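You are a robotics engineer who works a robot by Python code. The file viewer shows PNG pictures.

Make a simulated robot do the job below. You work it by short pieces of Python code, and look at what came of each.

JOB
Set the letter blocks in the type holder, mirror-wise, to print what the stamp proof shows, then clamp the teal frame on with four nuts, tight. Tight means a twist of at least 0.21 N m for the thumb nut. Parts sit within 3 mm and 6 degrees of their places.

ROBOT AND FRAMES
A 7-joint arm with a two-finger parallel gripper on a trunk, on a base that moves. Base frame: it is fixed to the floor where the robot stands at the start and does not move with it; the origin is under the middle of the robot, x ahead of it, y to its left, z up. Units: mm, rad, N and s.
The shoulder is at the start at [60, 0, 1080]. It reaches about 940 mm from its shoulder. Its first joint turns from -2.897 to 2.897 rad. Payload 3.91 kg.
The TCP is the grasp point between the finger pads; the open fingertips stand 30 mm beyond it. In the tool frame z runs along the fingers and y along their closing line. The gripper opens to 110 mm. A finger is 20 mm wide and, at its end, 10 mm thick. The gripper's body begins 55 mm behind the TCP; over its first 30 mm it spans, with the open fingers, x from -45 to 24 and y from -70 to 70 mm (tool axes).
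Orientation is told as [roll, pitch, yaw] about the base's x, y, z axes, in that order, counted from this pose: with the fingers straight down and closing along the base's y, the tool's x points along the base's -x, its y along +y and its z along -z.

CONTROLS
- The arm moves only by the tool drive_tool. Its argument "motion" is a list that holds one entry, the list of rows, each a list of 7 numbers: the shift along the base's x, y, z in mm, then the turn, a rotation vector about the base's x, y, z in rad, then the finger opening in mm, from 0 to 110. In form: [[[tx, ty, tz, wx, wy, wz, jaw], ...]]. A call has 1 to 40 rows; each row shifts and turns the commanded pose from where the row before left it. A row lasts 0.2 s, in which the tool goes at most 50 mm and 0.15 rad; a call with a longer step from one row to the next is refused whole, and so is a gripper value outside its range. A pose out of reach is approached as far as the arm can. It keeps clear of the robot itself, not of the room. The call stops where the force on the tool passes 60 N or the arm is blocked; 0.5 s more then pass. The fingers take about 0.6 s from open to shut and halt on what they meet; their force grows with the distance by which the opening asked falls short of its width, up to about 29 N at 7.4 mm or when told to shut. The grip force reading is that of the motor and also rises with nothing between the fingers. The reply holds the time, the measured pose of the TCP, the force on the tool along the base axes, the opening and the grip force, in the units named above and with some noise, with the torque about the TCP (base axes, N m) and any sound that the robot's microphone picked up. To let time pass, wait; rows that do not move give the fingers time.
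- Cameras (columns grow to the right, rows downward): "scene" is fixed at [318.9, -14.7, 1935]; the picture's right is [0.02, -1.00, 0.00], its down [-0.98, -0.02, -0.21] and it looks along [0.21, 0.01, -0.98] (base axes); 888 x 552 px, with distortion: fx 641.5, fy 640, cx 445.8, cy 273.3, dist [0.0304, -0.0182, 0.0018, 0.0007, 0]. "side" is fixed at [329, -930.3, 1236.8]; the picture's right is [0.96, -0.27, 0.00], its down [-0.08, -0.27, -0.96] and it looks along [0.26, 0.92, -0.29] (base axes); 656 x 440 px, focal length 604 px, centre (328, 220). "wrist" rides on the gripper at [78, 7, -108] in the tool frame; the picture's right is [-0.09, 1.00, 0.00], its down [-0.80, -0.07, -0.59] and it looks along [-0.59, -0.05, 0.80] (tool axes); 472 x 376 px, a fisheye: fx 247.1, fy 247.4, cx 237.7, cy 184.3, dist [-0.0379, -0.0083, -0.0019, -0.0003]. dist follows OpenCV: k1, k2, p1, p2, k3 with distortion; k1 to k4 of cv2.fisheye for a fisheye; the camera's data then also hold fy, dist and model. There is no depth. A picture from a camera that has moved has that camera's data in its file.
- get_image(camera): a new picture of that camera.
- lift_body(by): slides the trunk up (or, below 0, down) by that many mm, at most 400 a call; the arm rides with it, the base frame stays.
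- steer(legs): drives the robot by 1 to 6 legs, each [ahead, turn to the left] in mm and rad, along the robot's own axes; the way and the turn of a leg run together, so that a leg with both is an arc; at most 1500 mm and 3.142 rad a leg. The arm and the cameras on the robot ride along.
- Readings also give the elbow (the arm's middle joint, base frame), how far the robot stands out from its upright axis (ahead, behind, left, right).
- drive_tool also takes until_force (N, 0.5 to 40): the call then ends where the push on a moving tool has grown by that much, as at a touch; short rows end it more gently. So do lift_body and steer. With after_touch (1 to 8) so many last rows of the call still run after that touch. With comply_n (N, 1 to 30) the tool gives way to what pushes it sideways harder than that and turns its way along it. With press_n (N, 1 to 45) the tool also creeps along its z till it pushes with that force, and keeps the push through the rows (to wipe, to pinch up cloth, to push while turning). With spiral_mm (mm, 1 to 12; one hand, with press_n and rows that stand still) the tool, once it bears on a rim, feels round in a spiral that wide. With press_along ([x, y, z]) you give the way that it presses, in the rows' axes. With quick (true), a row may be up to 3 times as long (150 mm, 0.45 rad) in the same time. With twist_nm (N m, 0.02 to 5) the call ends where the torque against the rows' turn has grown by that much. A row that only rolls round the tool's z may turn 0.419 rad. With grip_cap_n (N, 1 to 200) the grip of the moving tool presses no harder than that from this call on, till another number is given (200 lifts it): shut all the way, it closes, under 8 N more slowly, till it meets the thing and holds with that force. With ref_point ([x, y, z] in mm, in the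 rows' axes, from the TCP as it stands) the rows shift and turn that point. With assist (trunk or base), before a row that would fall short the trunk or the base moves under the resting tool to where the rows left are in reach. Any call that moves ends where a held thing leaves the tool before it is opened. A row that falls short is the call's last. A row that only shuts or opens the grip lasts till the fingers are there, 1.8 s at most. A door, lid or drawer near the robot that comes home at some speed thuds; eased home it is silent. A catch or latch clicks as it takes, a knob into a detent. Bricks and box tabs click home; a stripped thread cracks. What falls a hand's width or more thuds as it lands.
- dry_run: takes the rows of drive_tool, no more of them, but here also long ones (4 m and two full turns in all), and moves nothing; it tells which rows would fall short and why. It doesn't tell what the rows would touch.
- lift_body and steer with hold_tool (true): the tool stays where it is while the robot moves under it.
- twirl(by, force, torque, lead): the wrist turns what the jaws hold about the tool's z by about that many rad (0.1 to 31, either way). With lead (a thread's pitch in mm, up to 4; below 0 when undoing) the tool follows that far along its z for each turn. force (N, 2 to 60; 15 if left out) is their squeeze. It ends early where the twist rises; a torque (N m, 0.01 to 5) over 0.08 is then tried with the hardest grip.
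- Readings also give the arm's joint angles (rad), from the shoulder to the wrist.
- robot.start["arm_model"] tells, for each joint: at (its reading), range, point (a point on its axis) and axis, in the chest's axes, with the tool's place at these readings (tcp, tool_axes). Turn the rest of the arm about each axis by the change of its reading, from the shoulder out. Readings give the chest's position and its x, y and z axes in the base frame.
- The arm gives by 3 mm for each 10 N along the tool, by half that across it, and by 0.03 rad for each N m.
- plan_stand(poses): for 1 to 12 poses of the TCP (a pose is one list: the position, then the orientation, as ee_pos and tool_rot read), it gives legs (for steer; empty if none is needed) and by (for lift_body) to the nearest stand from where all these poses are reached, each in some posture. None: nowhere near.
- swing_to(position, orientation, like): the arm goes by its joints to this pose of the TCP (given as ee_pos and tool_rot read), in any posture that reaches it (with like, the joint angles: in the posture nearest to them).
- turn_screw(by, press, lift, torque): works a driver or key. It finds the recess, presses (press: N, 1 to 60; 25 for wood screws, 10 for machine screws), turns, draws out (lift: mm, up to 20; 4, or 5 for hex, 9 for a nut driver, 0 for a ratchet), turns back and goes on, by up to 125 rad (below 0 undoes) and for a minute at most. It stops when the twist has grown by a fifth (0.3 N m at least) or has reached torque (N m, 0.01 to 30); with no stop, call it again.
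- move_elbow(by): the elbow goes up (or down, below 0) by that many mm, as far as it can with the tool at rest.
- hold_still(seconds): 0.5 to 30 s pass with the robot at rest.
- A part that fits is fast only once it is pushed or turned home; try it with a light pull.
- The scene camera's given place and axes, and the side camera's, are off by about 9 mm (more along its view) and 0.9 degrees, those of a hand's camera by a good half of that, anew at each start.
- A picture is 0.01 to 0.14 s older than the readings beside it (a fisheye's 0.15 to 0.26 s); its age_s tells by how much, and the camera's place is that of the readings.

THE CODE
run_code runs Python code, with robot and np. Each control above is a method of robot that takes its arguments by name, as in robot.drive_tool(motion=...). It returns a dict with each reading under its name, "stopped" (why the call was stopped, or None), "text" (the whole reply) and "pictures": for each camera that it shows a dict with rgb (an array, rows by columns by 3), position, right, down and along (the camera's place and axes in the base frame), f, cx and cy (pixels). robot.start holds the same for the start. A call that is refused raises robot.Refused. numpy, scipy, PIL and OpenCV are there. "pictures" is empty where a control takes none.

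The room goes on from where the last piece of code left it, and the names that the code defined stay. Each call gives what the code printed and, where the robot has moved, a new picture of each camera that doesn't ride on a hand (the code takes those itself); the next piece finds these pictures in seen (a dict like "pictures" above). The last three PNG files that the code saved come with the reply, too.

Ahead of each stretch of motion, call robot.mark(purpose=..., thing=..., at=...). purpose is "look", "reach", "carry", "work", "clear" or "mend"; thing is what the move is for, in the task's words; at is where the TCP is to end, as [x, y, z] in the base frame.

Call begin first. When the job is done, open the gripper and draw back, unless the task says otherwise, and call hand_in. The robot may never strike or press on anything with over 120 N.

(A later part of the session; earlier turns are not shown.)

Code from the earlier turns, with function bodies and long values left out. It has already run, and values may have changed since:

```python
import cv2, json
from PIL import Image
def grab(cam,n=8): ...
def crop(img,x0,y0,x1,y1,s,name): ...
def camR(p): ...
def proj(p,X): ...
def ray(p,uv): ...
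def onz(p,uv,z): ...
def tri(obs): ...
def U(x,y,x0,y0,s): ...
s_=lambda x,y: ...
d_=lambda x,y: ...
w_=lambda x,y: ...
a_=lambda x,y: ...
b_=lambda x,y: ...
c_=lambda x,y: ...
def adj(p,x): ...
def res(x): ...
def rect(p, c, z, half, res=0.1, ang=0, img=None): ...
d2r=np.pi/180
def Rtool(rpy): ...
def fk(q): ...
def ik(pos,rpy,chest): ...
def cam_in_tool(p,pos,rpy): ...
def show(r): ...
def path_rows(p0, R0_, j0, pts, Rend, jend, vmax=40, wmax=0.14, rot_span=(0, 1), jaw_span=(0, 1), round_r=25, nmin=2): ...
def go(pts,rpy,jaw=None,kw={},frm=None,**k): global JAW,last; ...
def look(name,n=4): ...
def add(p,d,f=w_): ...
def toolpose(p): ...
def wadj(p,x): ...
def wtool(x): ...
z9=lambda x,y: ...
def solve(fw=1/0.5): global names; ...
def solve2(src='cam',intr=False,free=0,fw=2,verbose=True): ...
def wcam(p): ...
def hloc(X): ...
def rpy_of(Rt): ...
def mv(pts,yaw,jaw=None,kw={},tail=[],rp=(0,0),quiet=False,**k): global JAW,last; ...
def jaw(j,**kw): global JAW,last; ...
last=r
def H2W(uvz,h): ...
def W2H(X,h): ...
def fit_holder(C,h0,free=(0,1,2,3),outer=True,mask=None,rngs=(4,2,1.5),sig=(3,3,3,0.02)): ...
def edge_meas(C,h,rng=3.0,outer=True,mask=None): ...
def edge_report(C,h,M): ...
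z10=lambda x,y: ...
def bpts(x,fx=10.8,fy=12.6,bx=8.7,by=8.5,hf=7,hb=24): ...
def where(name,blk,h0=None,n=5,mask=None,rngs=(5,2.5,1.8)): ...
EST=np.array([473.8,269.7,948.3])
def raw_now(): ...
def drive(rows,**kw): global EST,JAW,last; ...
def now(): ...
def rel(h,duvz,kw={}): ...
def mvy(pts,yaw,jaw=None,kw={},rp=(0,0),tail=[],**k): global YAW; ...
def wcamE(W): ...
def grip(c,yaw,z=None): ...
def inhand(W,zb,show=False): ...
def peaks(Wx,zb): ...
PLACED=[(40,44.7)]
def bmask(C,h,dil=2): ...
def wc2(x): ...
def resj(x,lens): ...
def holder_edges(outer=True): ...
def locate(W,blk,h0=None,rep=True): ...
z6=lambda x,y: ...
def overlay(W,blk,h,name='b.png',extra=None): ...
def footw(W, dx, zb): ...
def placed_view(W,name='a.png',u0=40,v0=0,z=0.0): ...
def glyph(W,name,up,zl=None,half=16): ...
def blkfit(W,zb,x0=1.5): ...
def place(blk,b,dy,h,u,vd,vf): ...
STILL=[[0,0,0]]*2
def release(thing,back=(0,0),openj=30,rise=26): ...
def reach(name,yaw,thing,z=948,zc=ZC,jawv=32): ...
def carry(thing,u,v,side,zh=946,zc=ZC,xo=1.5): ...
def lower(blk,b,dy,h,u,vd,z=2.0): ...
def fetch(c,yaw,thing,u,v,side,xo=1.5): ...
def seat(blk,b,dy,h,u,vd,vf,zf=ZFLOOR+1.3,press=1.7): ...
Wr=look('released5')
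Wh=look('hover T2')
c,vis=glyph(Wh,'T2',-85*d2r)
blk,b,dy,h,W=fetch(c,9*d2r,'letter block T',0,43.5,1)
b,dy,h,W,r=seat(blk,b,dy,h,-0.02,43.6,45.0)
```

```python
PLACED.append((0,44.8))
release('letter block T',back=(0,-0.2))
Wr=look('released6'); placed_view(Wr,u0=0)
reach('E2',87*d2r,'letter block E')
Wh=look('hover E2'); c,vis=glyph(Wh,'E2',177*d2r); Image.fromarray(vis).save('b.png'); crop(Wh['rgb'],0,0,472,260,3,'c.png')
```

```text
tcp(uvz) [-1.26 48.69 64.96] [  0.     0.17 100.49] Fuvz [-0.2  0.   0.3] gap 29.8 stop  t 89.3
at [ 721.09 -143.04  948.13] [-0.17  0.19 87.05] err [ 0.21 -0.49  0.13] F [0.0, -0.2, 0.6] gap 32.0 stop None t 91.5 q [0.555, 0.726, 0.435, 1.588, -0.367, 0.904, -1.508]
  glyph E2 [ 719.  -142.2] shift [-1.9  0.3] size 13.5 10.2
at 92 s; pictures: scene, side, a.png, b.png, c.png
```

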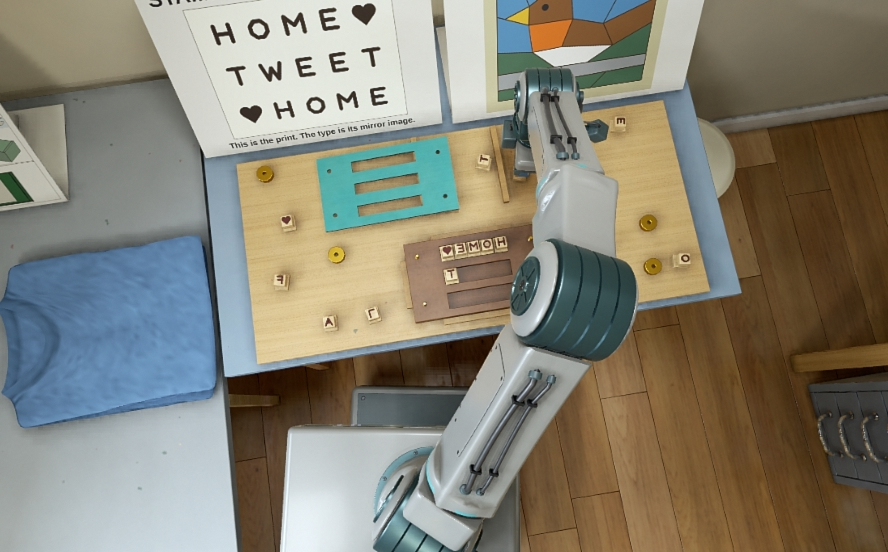

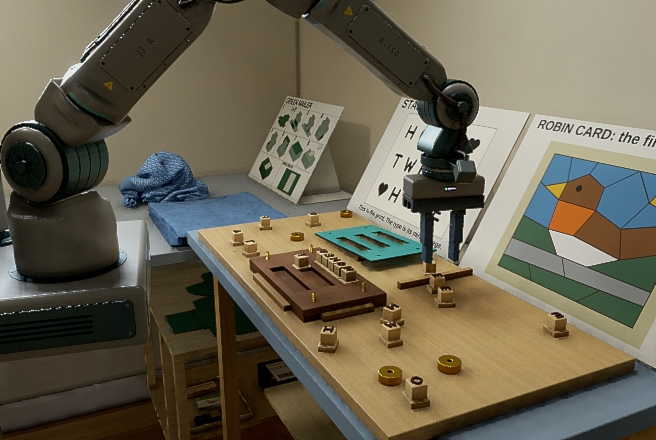

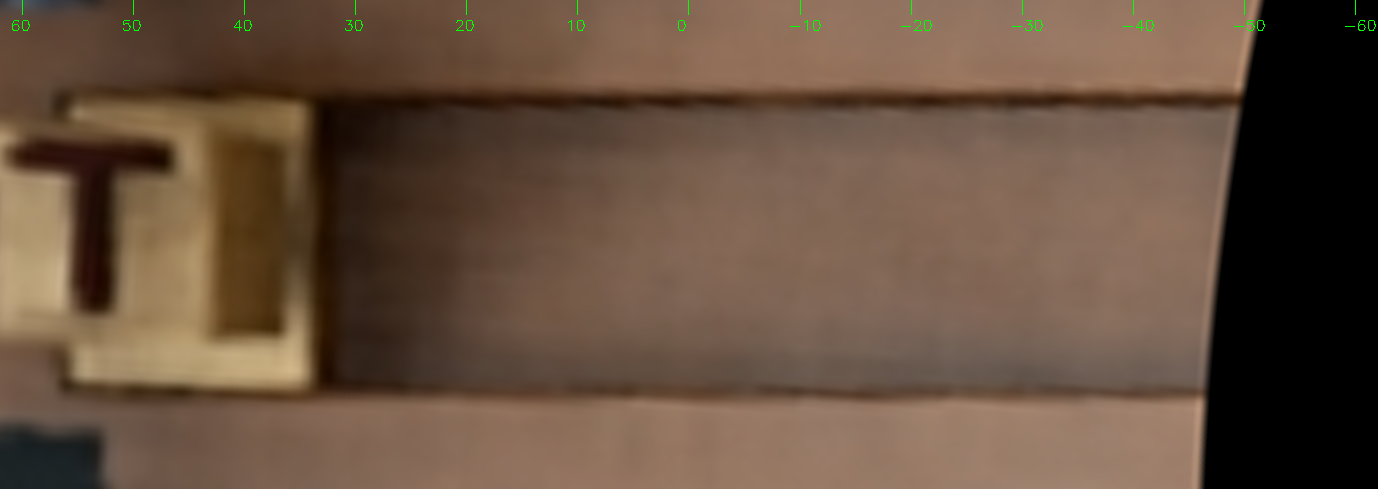

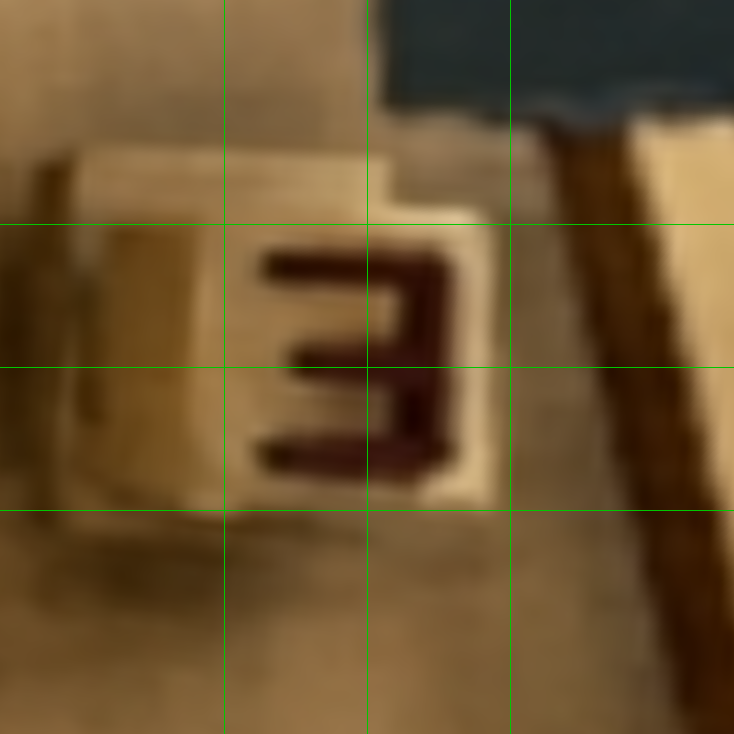

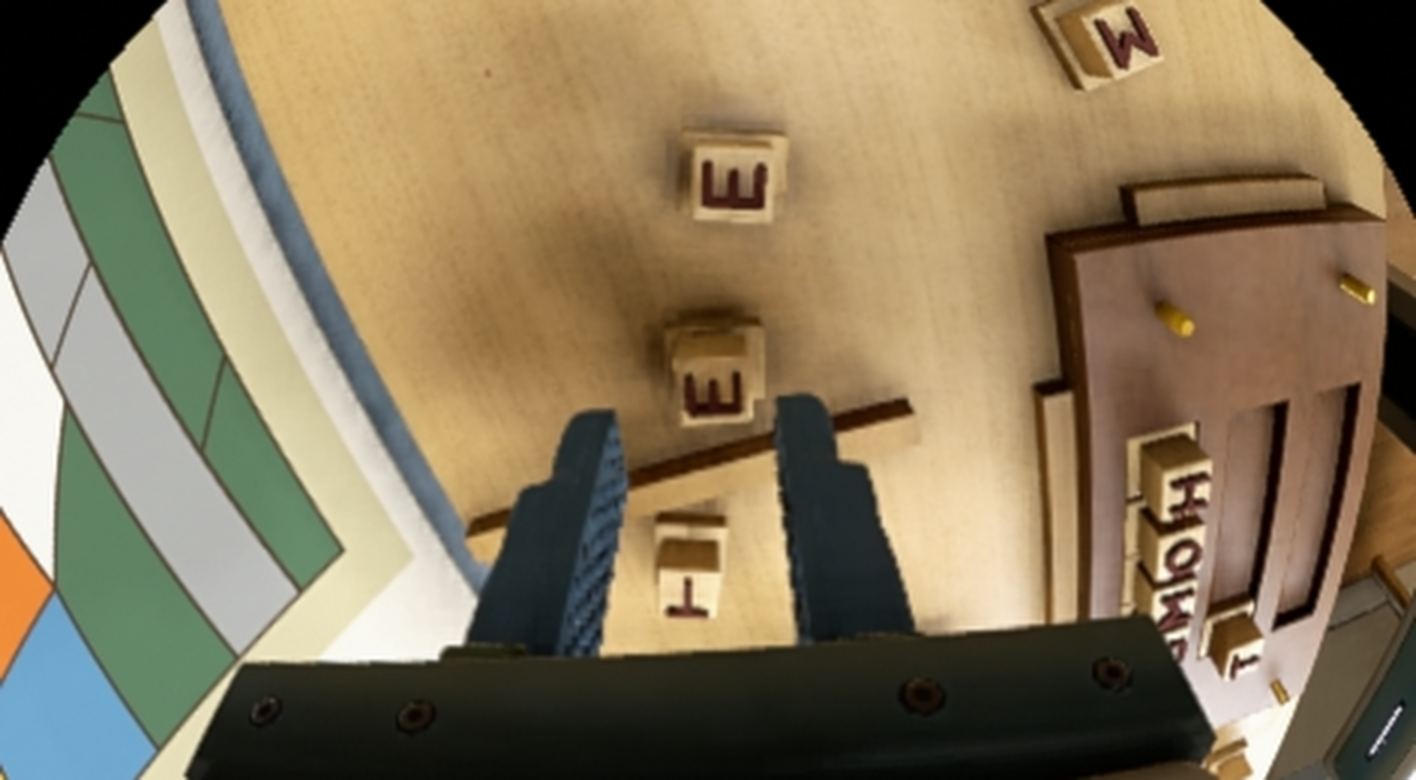

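```python
BY0=-0.35; ZBOARD=865.0
def fetch(c,yaw,thing,u,v,side,xo=2.0):
    grip(c,yaw); zb=EST[2]-ZBOARD
    assert 16<last['finger_gap']<18.5
    Wg=look('gripped',3); b1=blkfit(Wg,zb)
    carry(thing,u,v,side,zh=954,xo=xo)
    W=look('hover place',5); blk=blkfit(W,zb); blk[0]+=0.25
    b,dy,h,M=locate(W,blk,rep=True)
    Image.fromarray(cv2.resize(np.hstack([overlay(Wg,blk,h,None),overlay(W,blk,h,None)]),None,fx=0.65,fy=0.65,interpolation=cv2.INTER_AREA)).save('a.png')
    im=cv2.resize(W['rgb'][:260],None,fx=3,fy=3,interpolation=cv2.INTER_CUBIC)
    for m in M: cv2.circle(im,tuple(np.round(m[1]*3+1).astype(int)),1,(0,255,0),-1)
    Image.fromarray(im).save('c.png')
    return blk,b,dy,h,W
XOFF=3.0
blk,b,dy,h,W=fetch(c,85.5*d2r,'letter block E',0,21,-1)
```

```text
at [ 719.13 -139.42  912.1 ] [-0.11  0.17 85.28] err [-0.09 -0.17  0.1 ] F [0.6, 0.4, -0.2] gap 16.9 stop None t 93.2 q [0.531, 0.77, 0.403, 1.62, -0.384, 0.829, -1.457]
  in hand x 2.9 foot width 28.07 y 0.83 z 47.1
at [537.32 -52.73 954.04] [ -0.1   -0.18 -79.59] err [0.15 0.19 0.04] F [0.4, 1.0, -0.2] gap 16.9 stop None t 99.3 q [-0.056, 0.288, -0.222, 2.29, 0.108, 0.574, 1.14]
  in hand x 3.2 foot width 25.87 y -0.68 z 47.1
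  holder [540.19 -73.65 883.56] 10.57 271 0.13 block uvz [ 0.69 23.42 23.99] yaw -0.11
{4: (1, 0.2), 8: (20, 0.24), 9: (37, 0.0), 10: (12, 0.0), 12: (97, 0.01), 13: (80, 0.05), 14: (24, -0.01)}
at 99 s; pictures: scene, side, a.png, c.png
```

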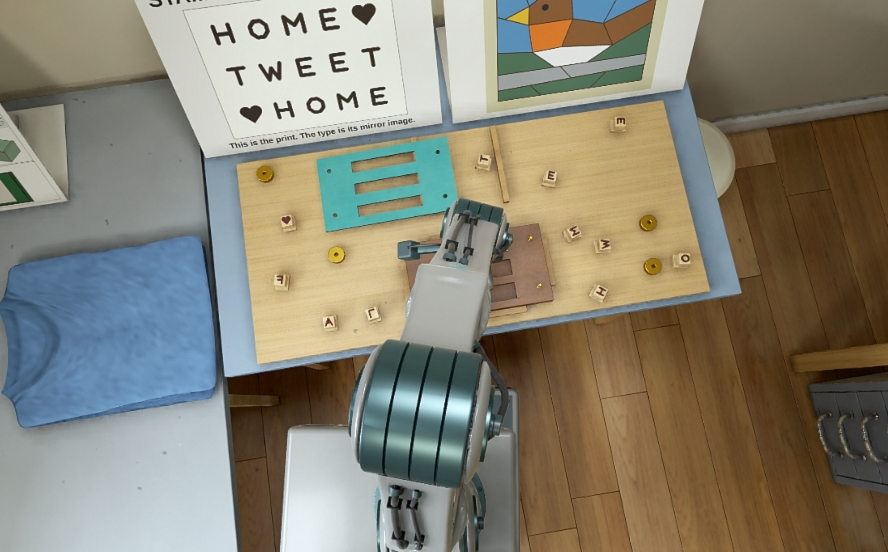

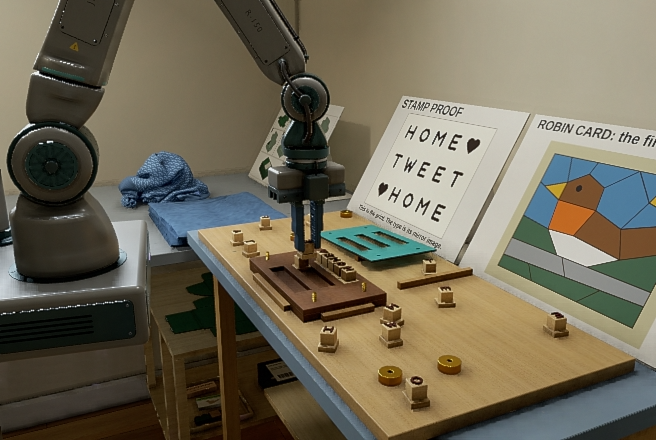

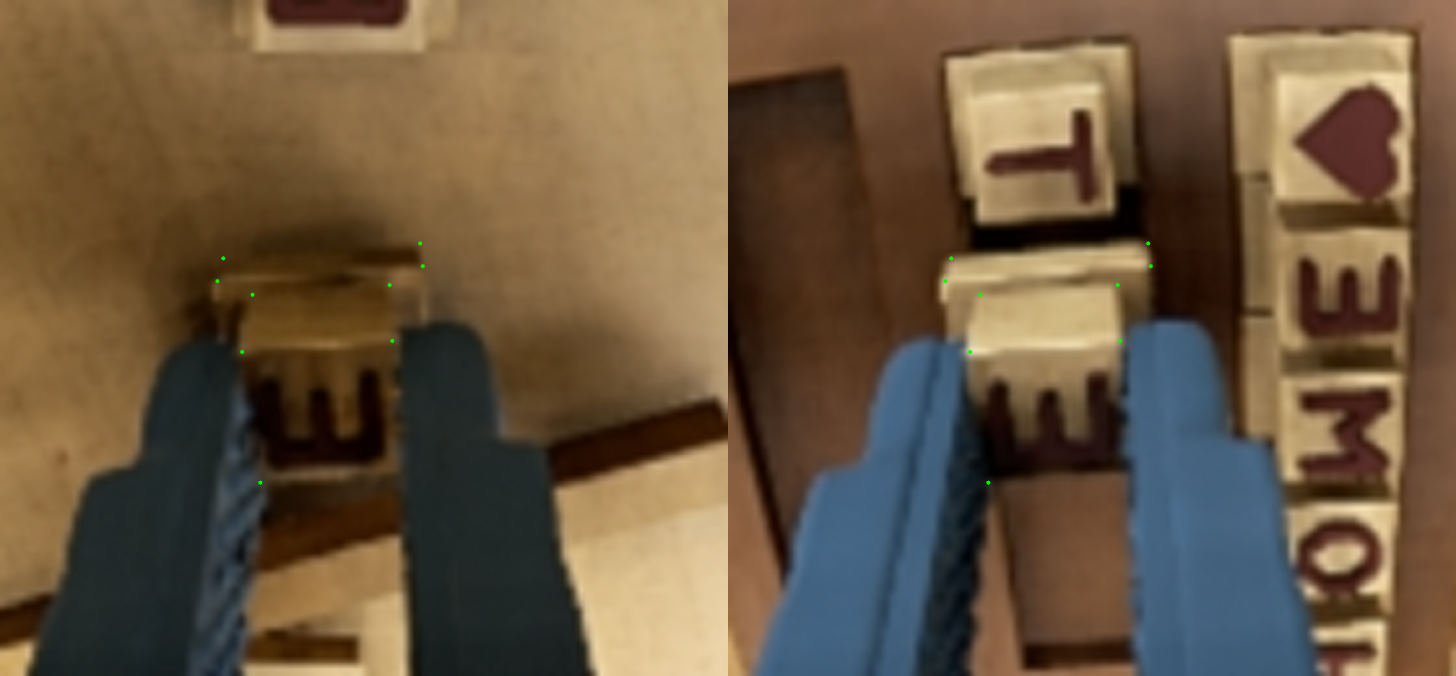

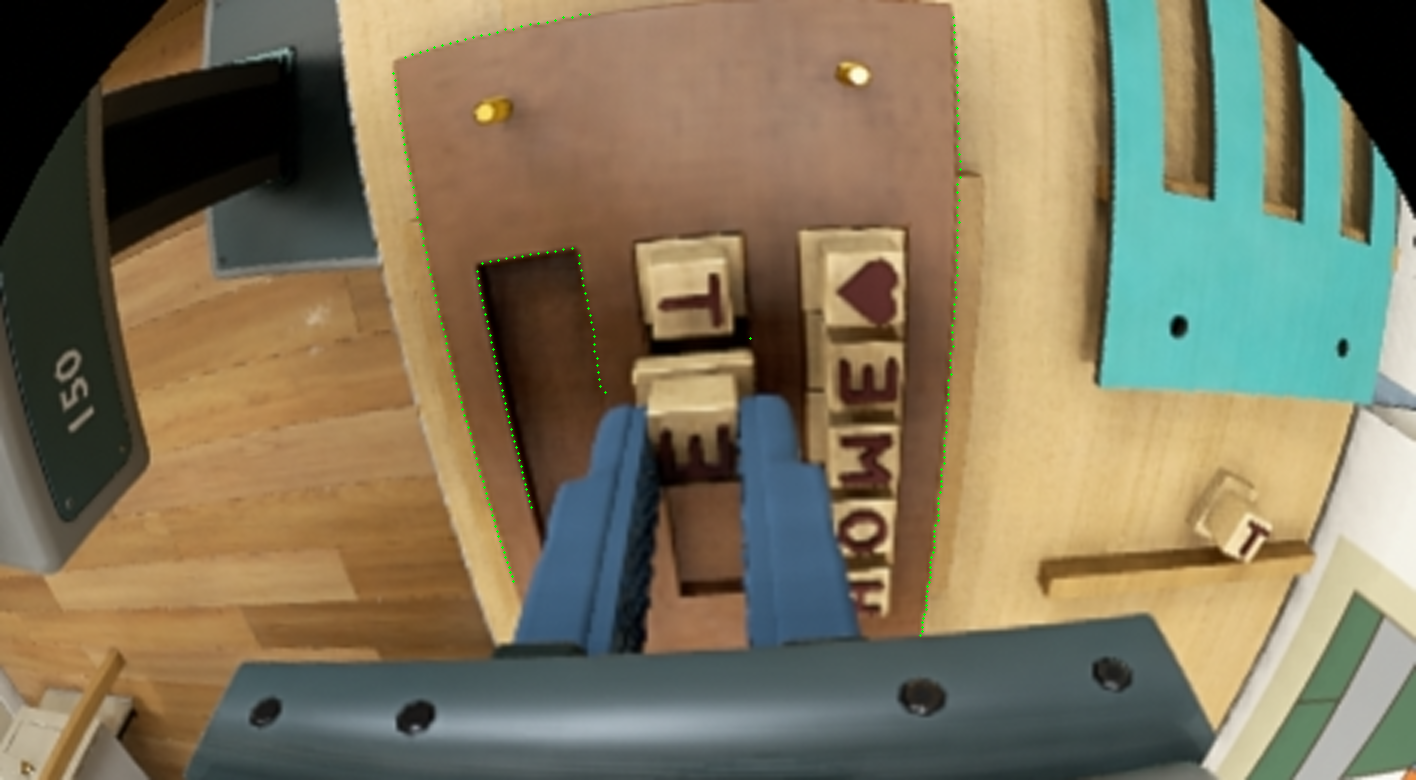

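```python
def lower(blk,b,dy,h,u,vd,z=2.0):
    d=np.array([u,vd,z])-b
    rel(h,[[d[0]*.7,d[1]*.7,d[2]*.15,-dy if abs(dy)>0.004 else 0],[d[0]*.3,d[1]*.3,d[2]*.35],[0,0,d[2]*.33],[0,0,d[2]*.17]]+STILL)
    W=look('rim',4); b,dy,h,M=locate(W,blk,h,rep=False); return b,dy,h,W
b,dy,h,W=place(blk,b,dy,h,0.0,21.2,22.7)
```

```text
tcp(uvz) [-0.79 16.74 48.76] [ -0.16  -0.16 -79.56] Fuvz [ 0.1  0.2 -0.2] gap 16.9 stop  t 100.6
  holder [538.12 -72.93 884.62] 10.62 248 0.13 block uvz [-0.06 20.16  0.97] yaw -0.09
  tcp(uvz) [-0.74 19.46 40.1 ] [ -0.02  -0.15 -79.51] Fuvz [-0.4 -0.2  5.6] gap 16.9 stop  t 103.2
  holder [539.54 -73.08 883.97] 10.57 244 0.14 block uvz [ 0.39 23.62 -6.12] yaw -0.07
at 103 s; pictures: scene, side, b.png
```

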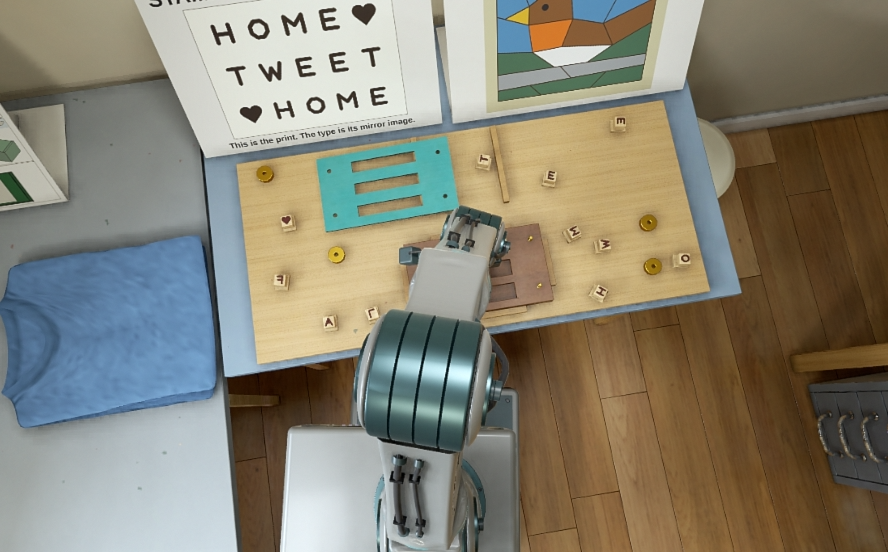

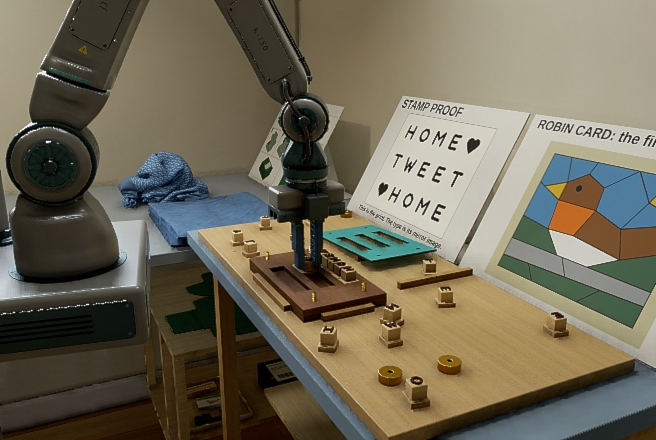

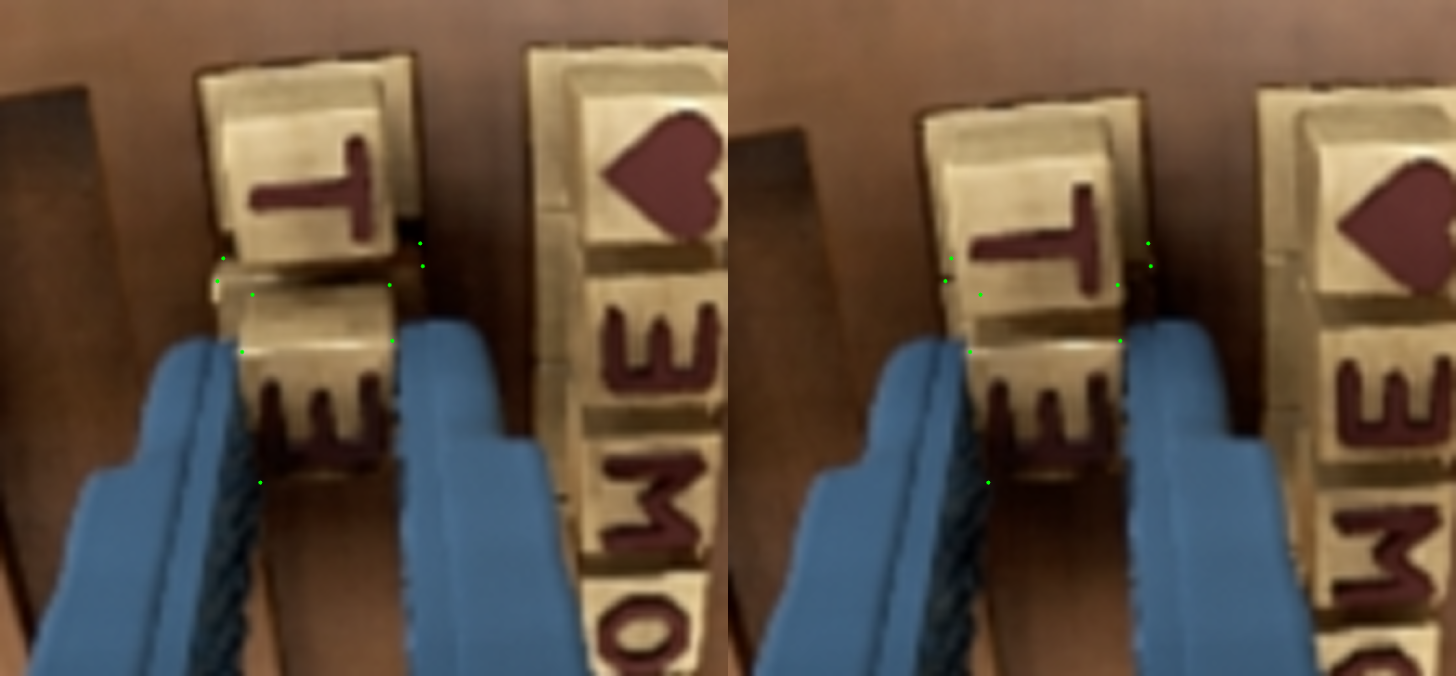

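```python
PLACED.append((0,23.0)); ZBOARD=864.6
release('letter block E')
Wr=look('released7'); placed_view(Wr,u0=0)
reach('E3',-100*d2r,'letter block E')
Wh=look('hover E3'); c,vis=glyph(Wh,'E3',170*d2r); Image.fromarray(vis).save('b.png')
```

```text
tcp(uvz) [-0.58 19.41 66.17] [ -0.1   -0.21 -79.56] Fuvz [-0.1 -0.5  0.4] gap 29.8 stop  t 105.1
at [ 709.5  -193.32  948.07] [ -0.1    0.07 -99.88] err [-0.67 -0.39  0.07] F [1.3, -0.3, -0.4] gap 32.2 stop None t 107.6 q [0.15, 0.714, -0.297, 1.569, 0.25, 0.899, 1.21]
  glyph E3 [ 707.8 -193.9] shift [-2.4 -1. ] size 13.4 11.1
at 108 s; pictures: scene, side, a.png, b.png
```

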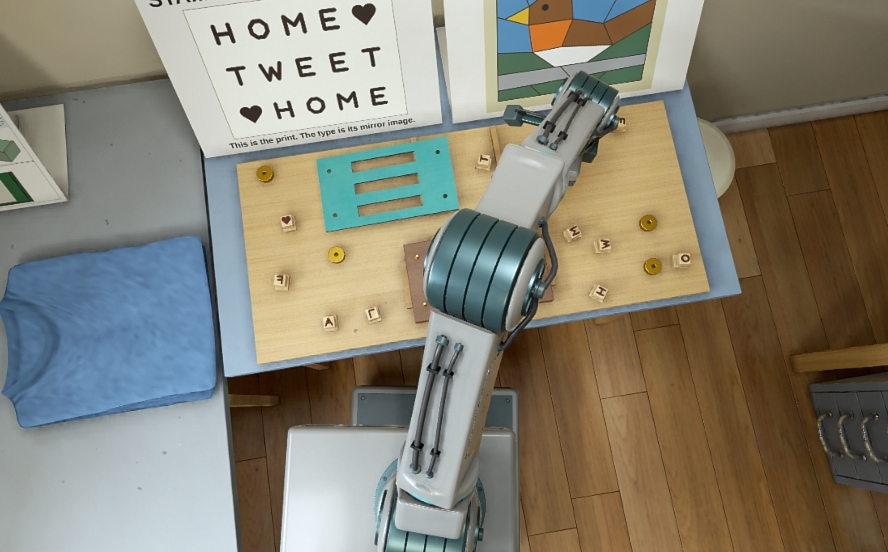

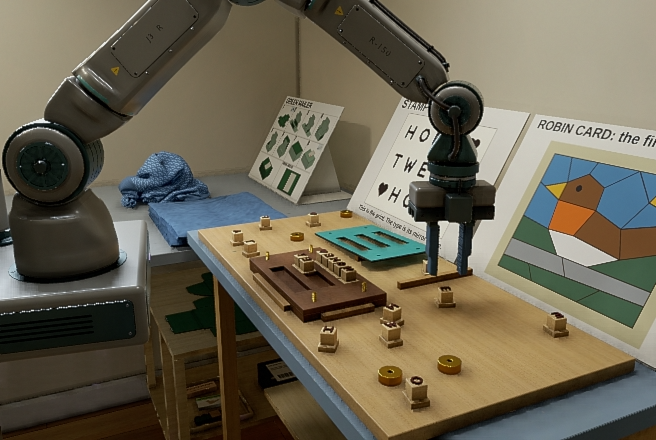

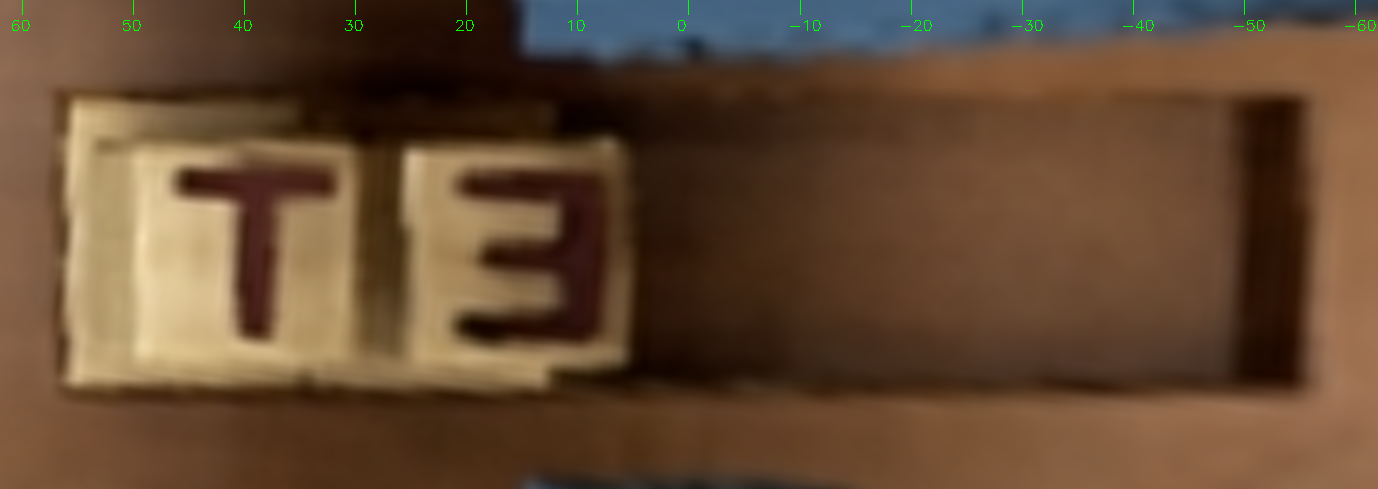

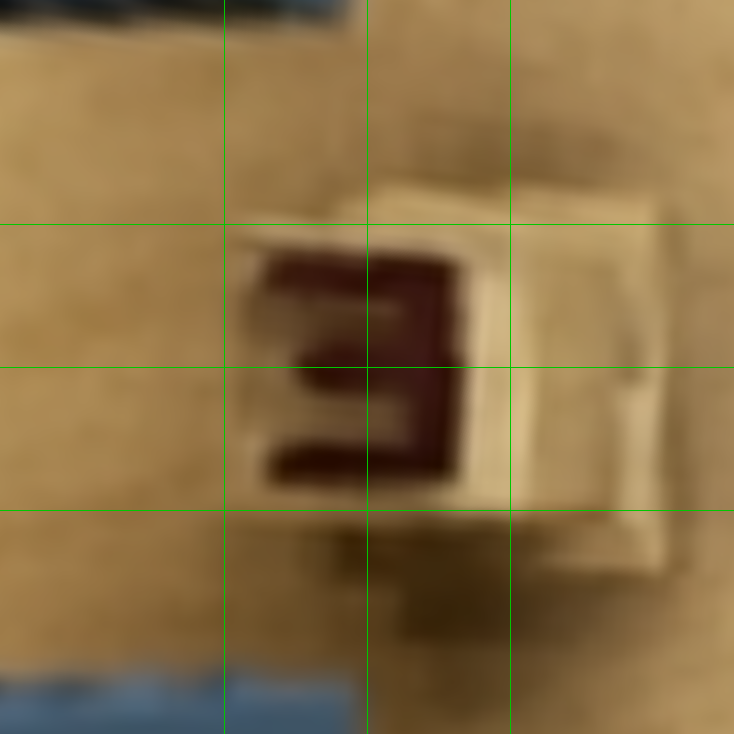

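```python
XOFF=2.5
blk,b,dy,h,W=fetch(c,-101.5*d2r,'letter block E',0,-0.8,1)
if abs(b[0])<3.5 and abs(b[1]+0.8)<3.5 and abs(blk[0]-2.3)<2:
    b,dy,h,W=place(blk,b,dy,h,0.0,-0.4,1.0)
```

```text
at [ 707.28 -196.43  911.82] [  -0.18    0.06 -101.38] err [ 0.02 -0.04 -0.18] F [0.4, 0.1, -0.3] gap 17.1 stop None t 109.3 q [0.161, 0.771, -0.288, 1.587, 0.274, 0.829, 1.211]
  in hand x 1.1 foot width 25.45 y -1.69 z 47.2
at [538.47 -70.76 954.01] [-0.08 -0.34 99.91] err [0.05 0.02 0.01] F [0.0, -0.9, -1.1] gap 17.1 stop None t 116.6 q [0.698, 0.337, 0.564, 2.272, -0.307, 0.602, -1.646]
  in hand x 0.05 foot width 25.65 y -0.87 z 47.2
  holder [538.83 -70.43 883.19] 10.6 339 0.16 block uvz [-0.52 -0.17 23.23] yaw -0.59
{4: (23, 0.16), 5: (23, -0.18), 7: (12, 0.05), 8: (28, -0.32), 9: (55, -0.05), 10: (5, 0.11), 11: (12, -0.01), 12: (86, -0.04), 13: (95, 0.06)}
at 117 s; pictures: scene, side, a.png, c.png
```

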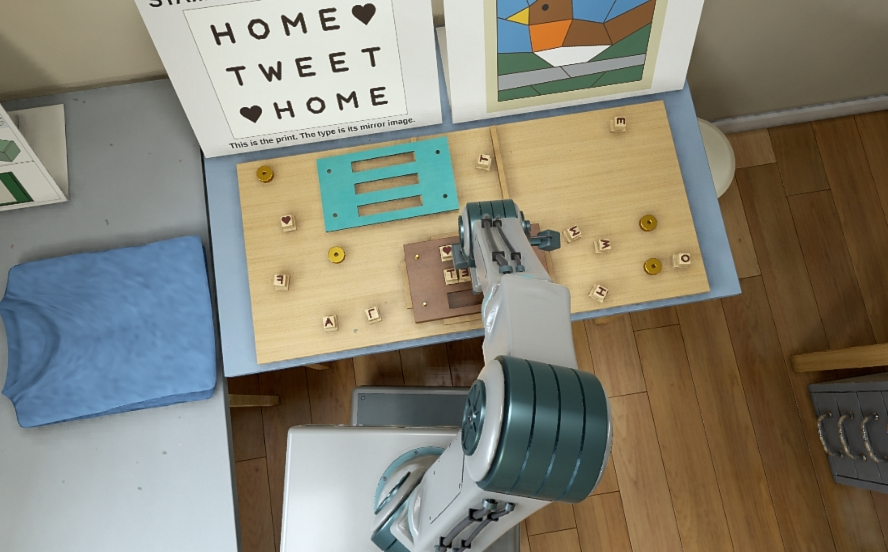

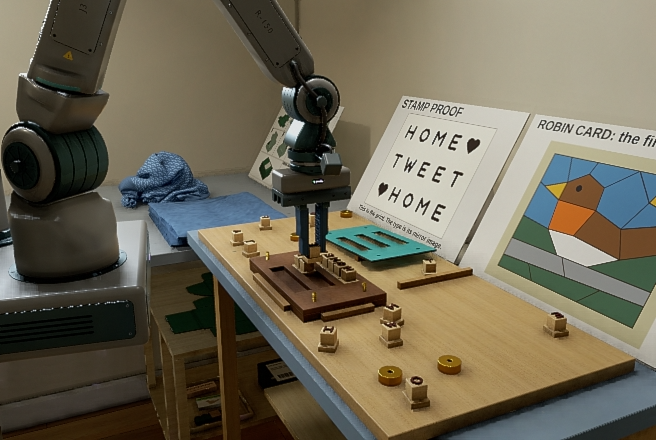

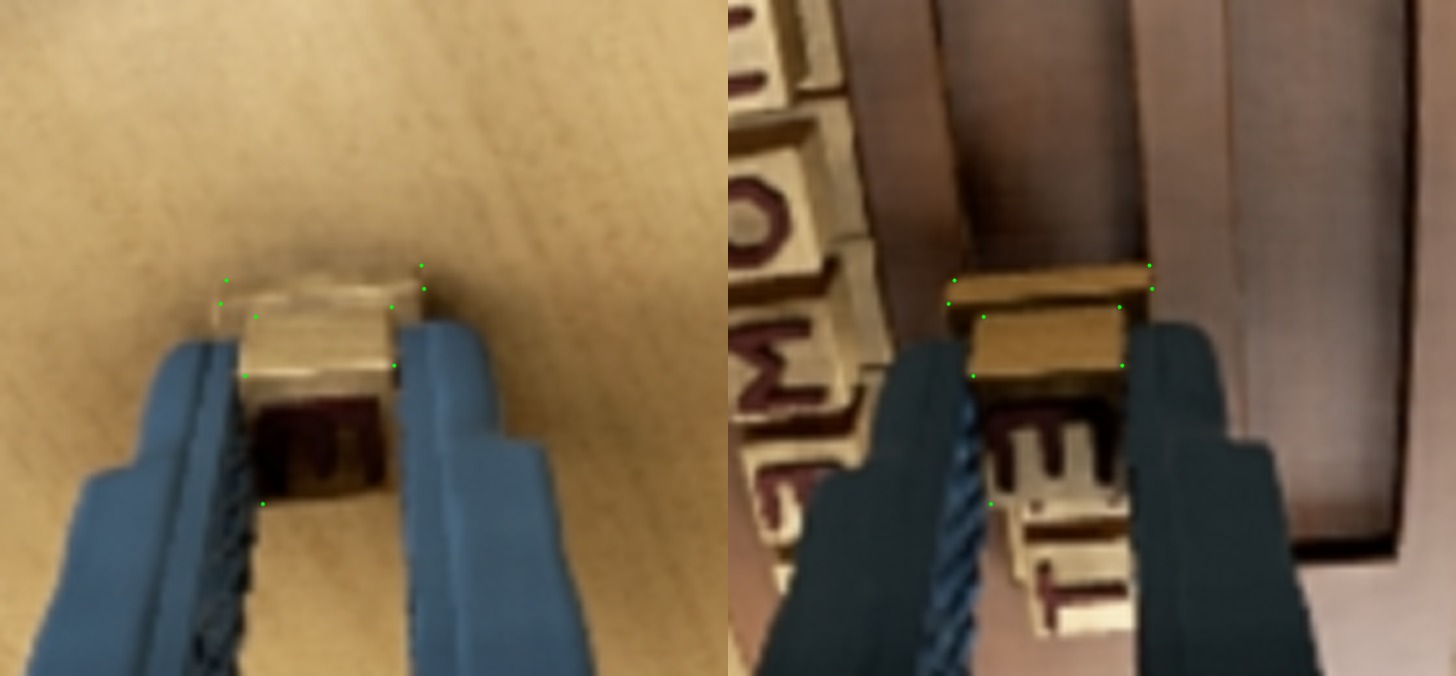

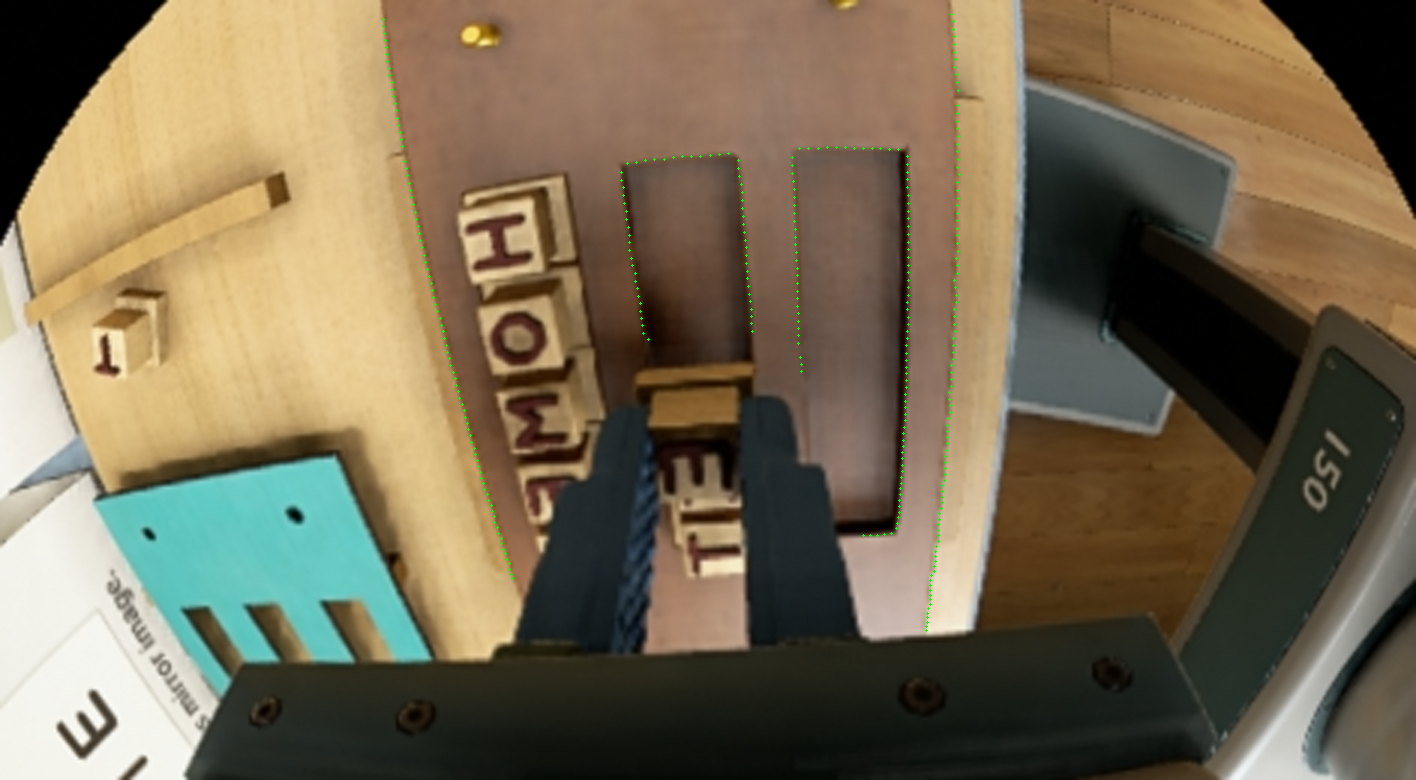

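```python
b,dy,h,W=place(blk,b,dy,h,-0.05,-0.4,1.0)
```

```text
tcp(uvz) [-1.34  1.01 49.32] [ -0.15  -0.1  100.57] Fuvz [-0.  -0.4 -0.2] gap 17.1 stop  t 117.9
  holder [539.45 -69.82 882.63] 10.45 320 0.13 block uvz [ 0.13 -0.55  2.08] yaw 0.14
  tcp(uvz) [ 0.05  0.76 46.11] [ -0.17  -0.13 100.62] Fuvz [-0.1  0.2  0.1] gap 17.1 stop stopped in row 5: the force on the tool  t 119.4
  holder [540.53 -70.59 884.32] 10.59 316 0.14 block uvz [-0.   -0.59 -1.42] yaw 0.09
at 119 s; pictures: scene, side, b.png
```

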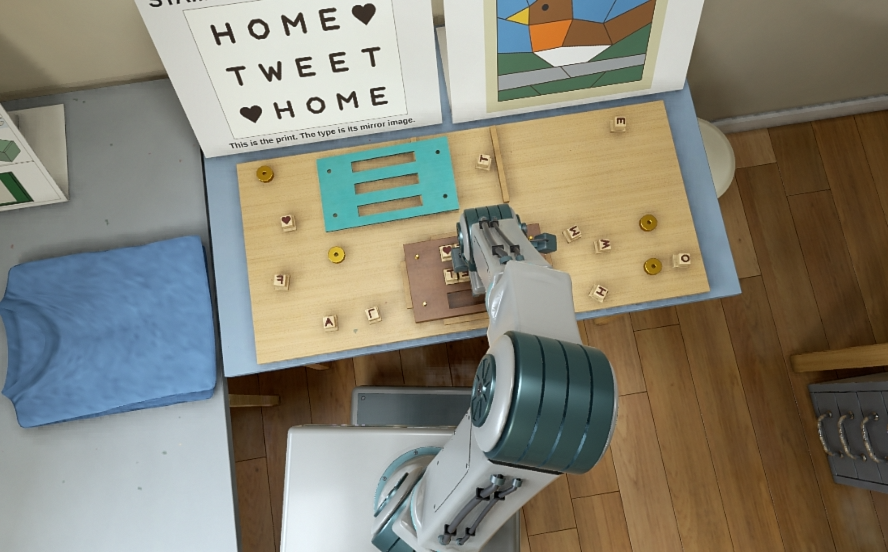

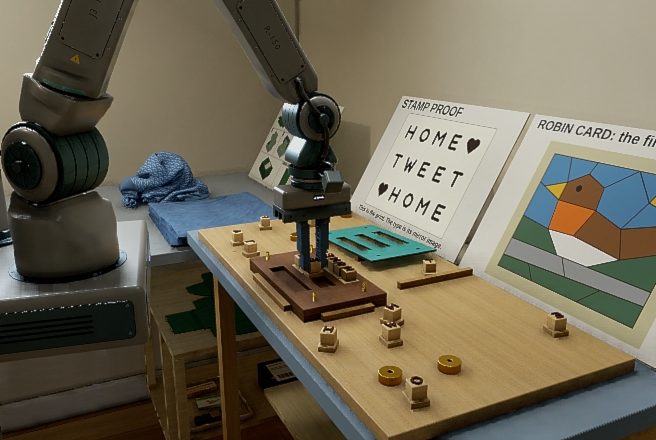

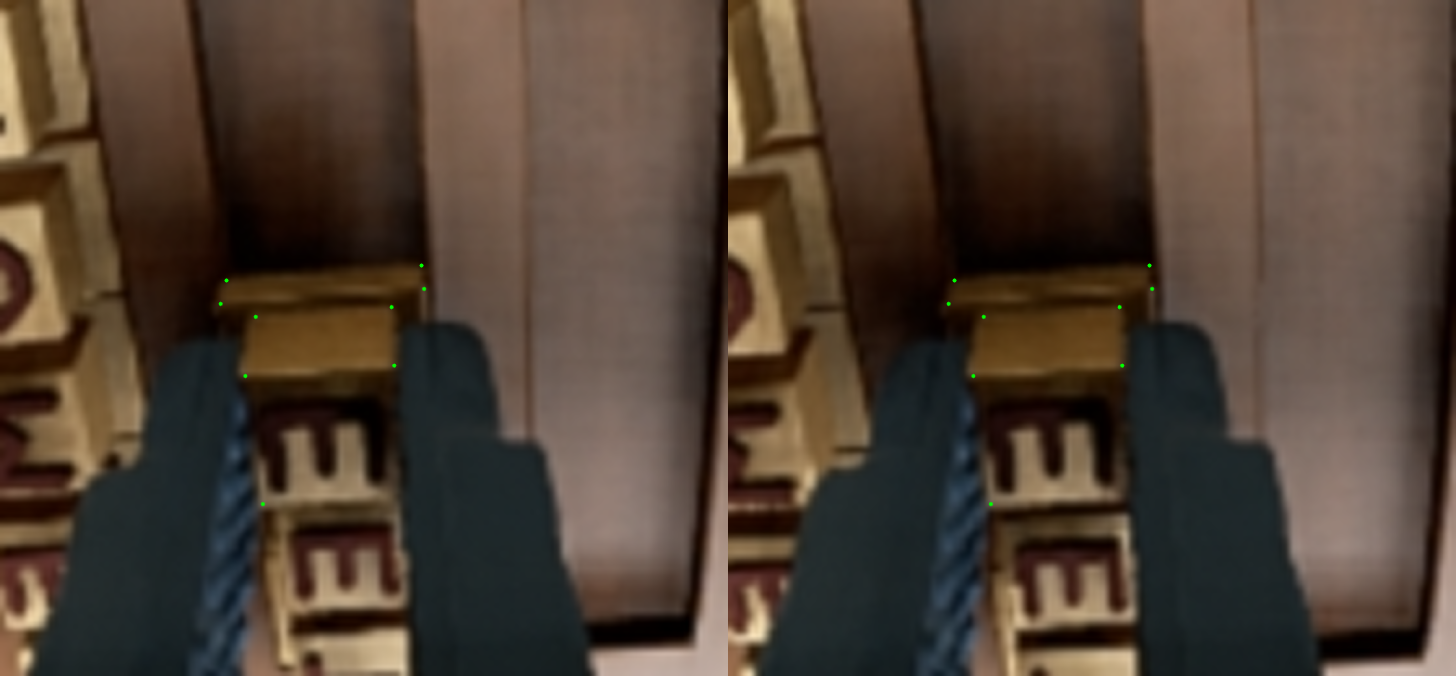

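```python
r=rel(h,[[-0.4,0,0.1],[0,0,-1.0],[0,0,-1.8],[0,0,-1.6],[0,1.0,-0.2],[0,0.8,0],[0,0,-1.0],[0,0,-0.8],[0,0,-0.6],[0,0,0],[0,0,0],[0,0,0]],kw=dict(until_force=6))
W=look('seated',4); b,dy,h,M=locate(W,blk,h,rep=False); overlay(W,blk,h); print(r['ft_torque'],footw(W,blk[0],blk[2]))
```

```text
tcp(uvz) [-0.61  2.49 39.38] [ -0.11  -0.09 100.62] Fuvz [-0.1  0.2 -0.2] gap 17.1 stop  t 122.0
  holder [539.25 -71.39 884.69] 10.62 308 0.15 block uvz [-0.45  0.83 -8.12] yaw 0.06
[-0.01, -0.02, 0.01] (np.float64(25.702130588575145), np.float64(-1.6754758312416804))
at 122 s; pictures: scene, side, b.png
```

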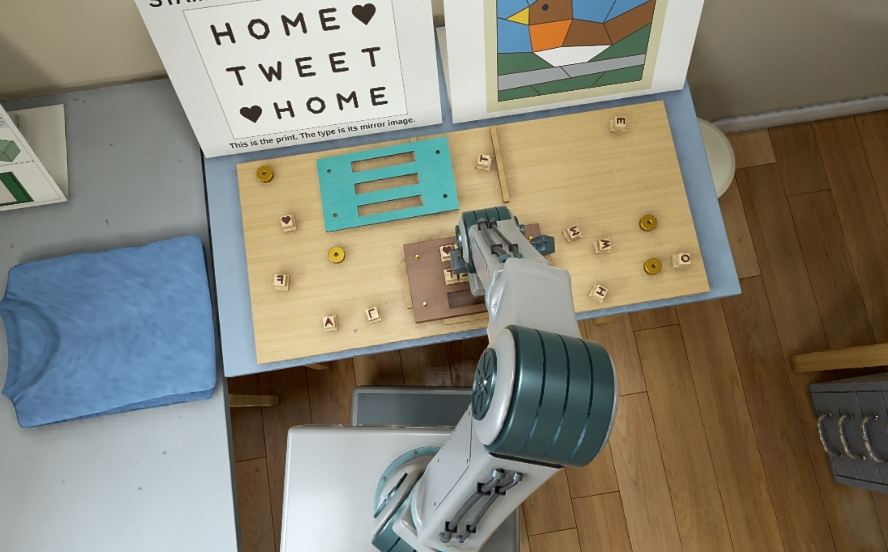

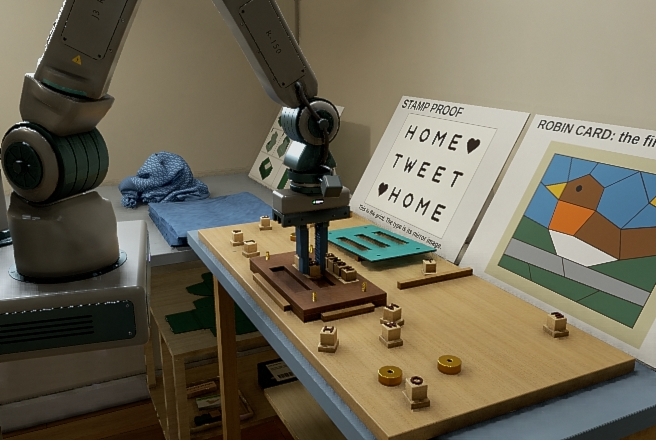

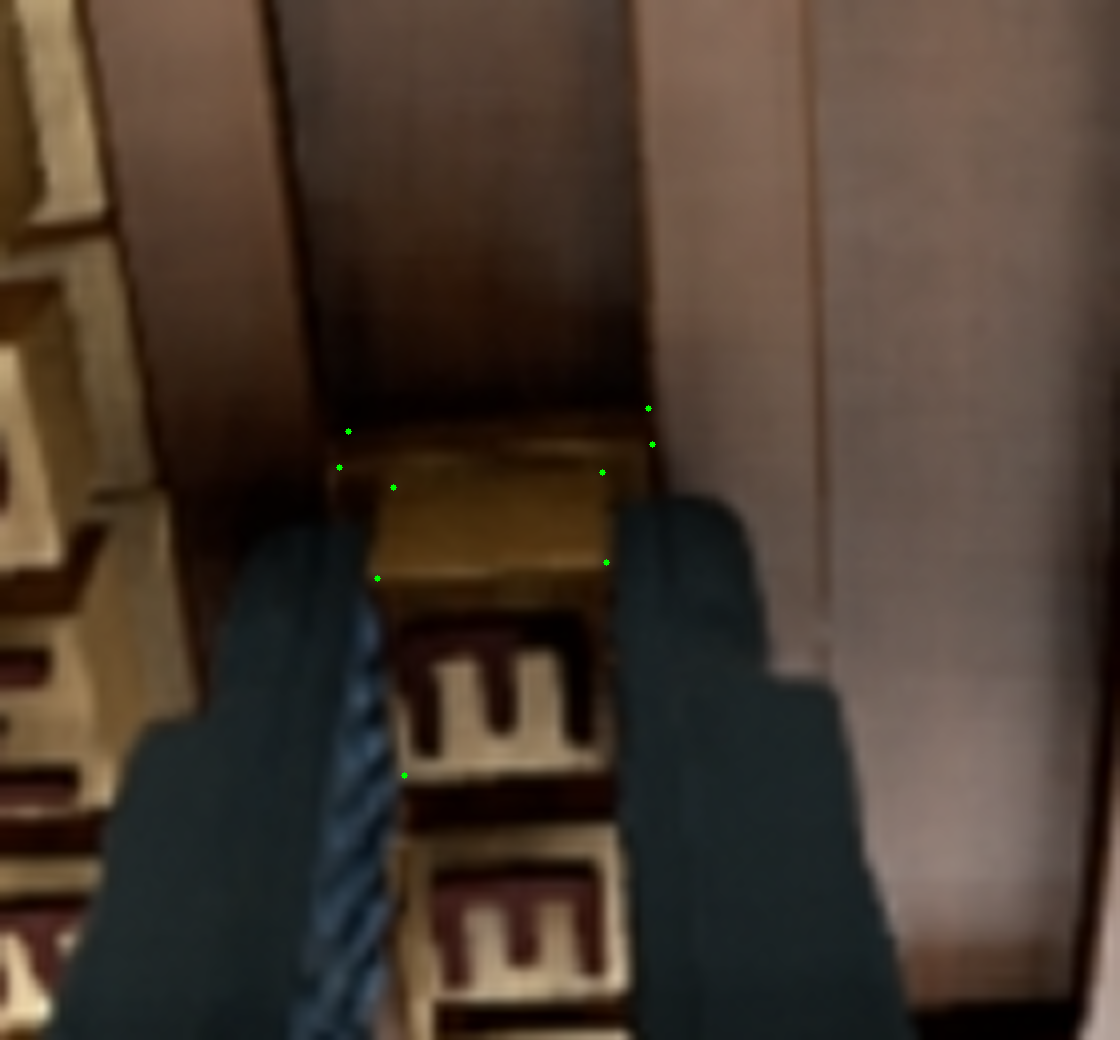

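```python
r=rel(h,[[0,0.6,0],[0,0.4,-0.4],[0,0,0],[0,0,0]])
PLACED.append((0,1.0)); ZBOARD=865.0
release('letter block E')
Wr=look('released8'); placed_view(Wr,u0=0)
reach('W',7*d2r,'letter block W')
Wh=look('hover W'); c,vis=glyph(Wh,'W',97*d2r); Image.fromarray(vis).save('b.png'); crop(Wh['rgb'],0,0,472,260,3,'c.png')
```

```text
tcp(uvz) [-0.66  3.46 39.1 ] [ -0.13  -0.02 100.57] Fuvz [-0.2 -0.9 -0.4] gap 17.1 stop  t 122.8
  tcp(uvz) [-0.8   3.91 65.2 ] [ -0.12  -0.02 100.58] Fuvz [0.6 0.1 0.1] gap 30.0 stop  t 124.4
at [ 592.23 -281.28  948.15] [-0.07  0.    7.28] err [-0.12 -0.    0.15] F [-0.7, -0.4, 0.2] gap 30.9 stop None t 127.8 q [0.677, 0.559, 0.105, 1.829, -0.084, 0.757, -0.654]
  glyph W [ 589.6 -282.4] shift [-2.8 -1.1] size 13.3 14.6
at 128 s; pictures: scene, side, a.png, b.png, c.png
```

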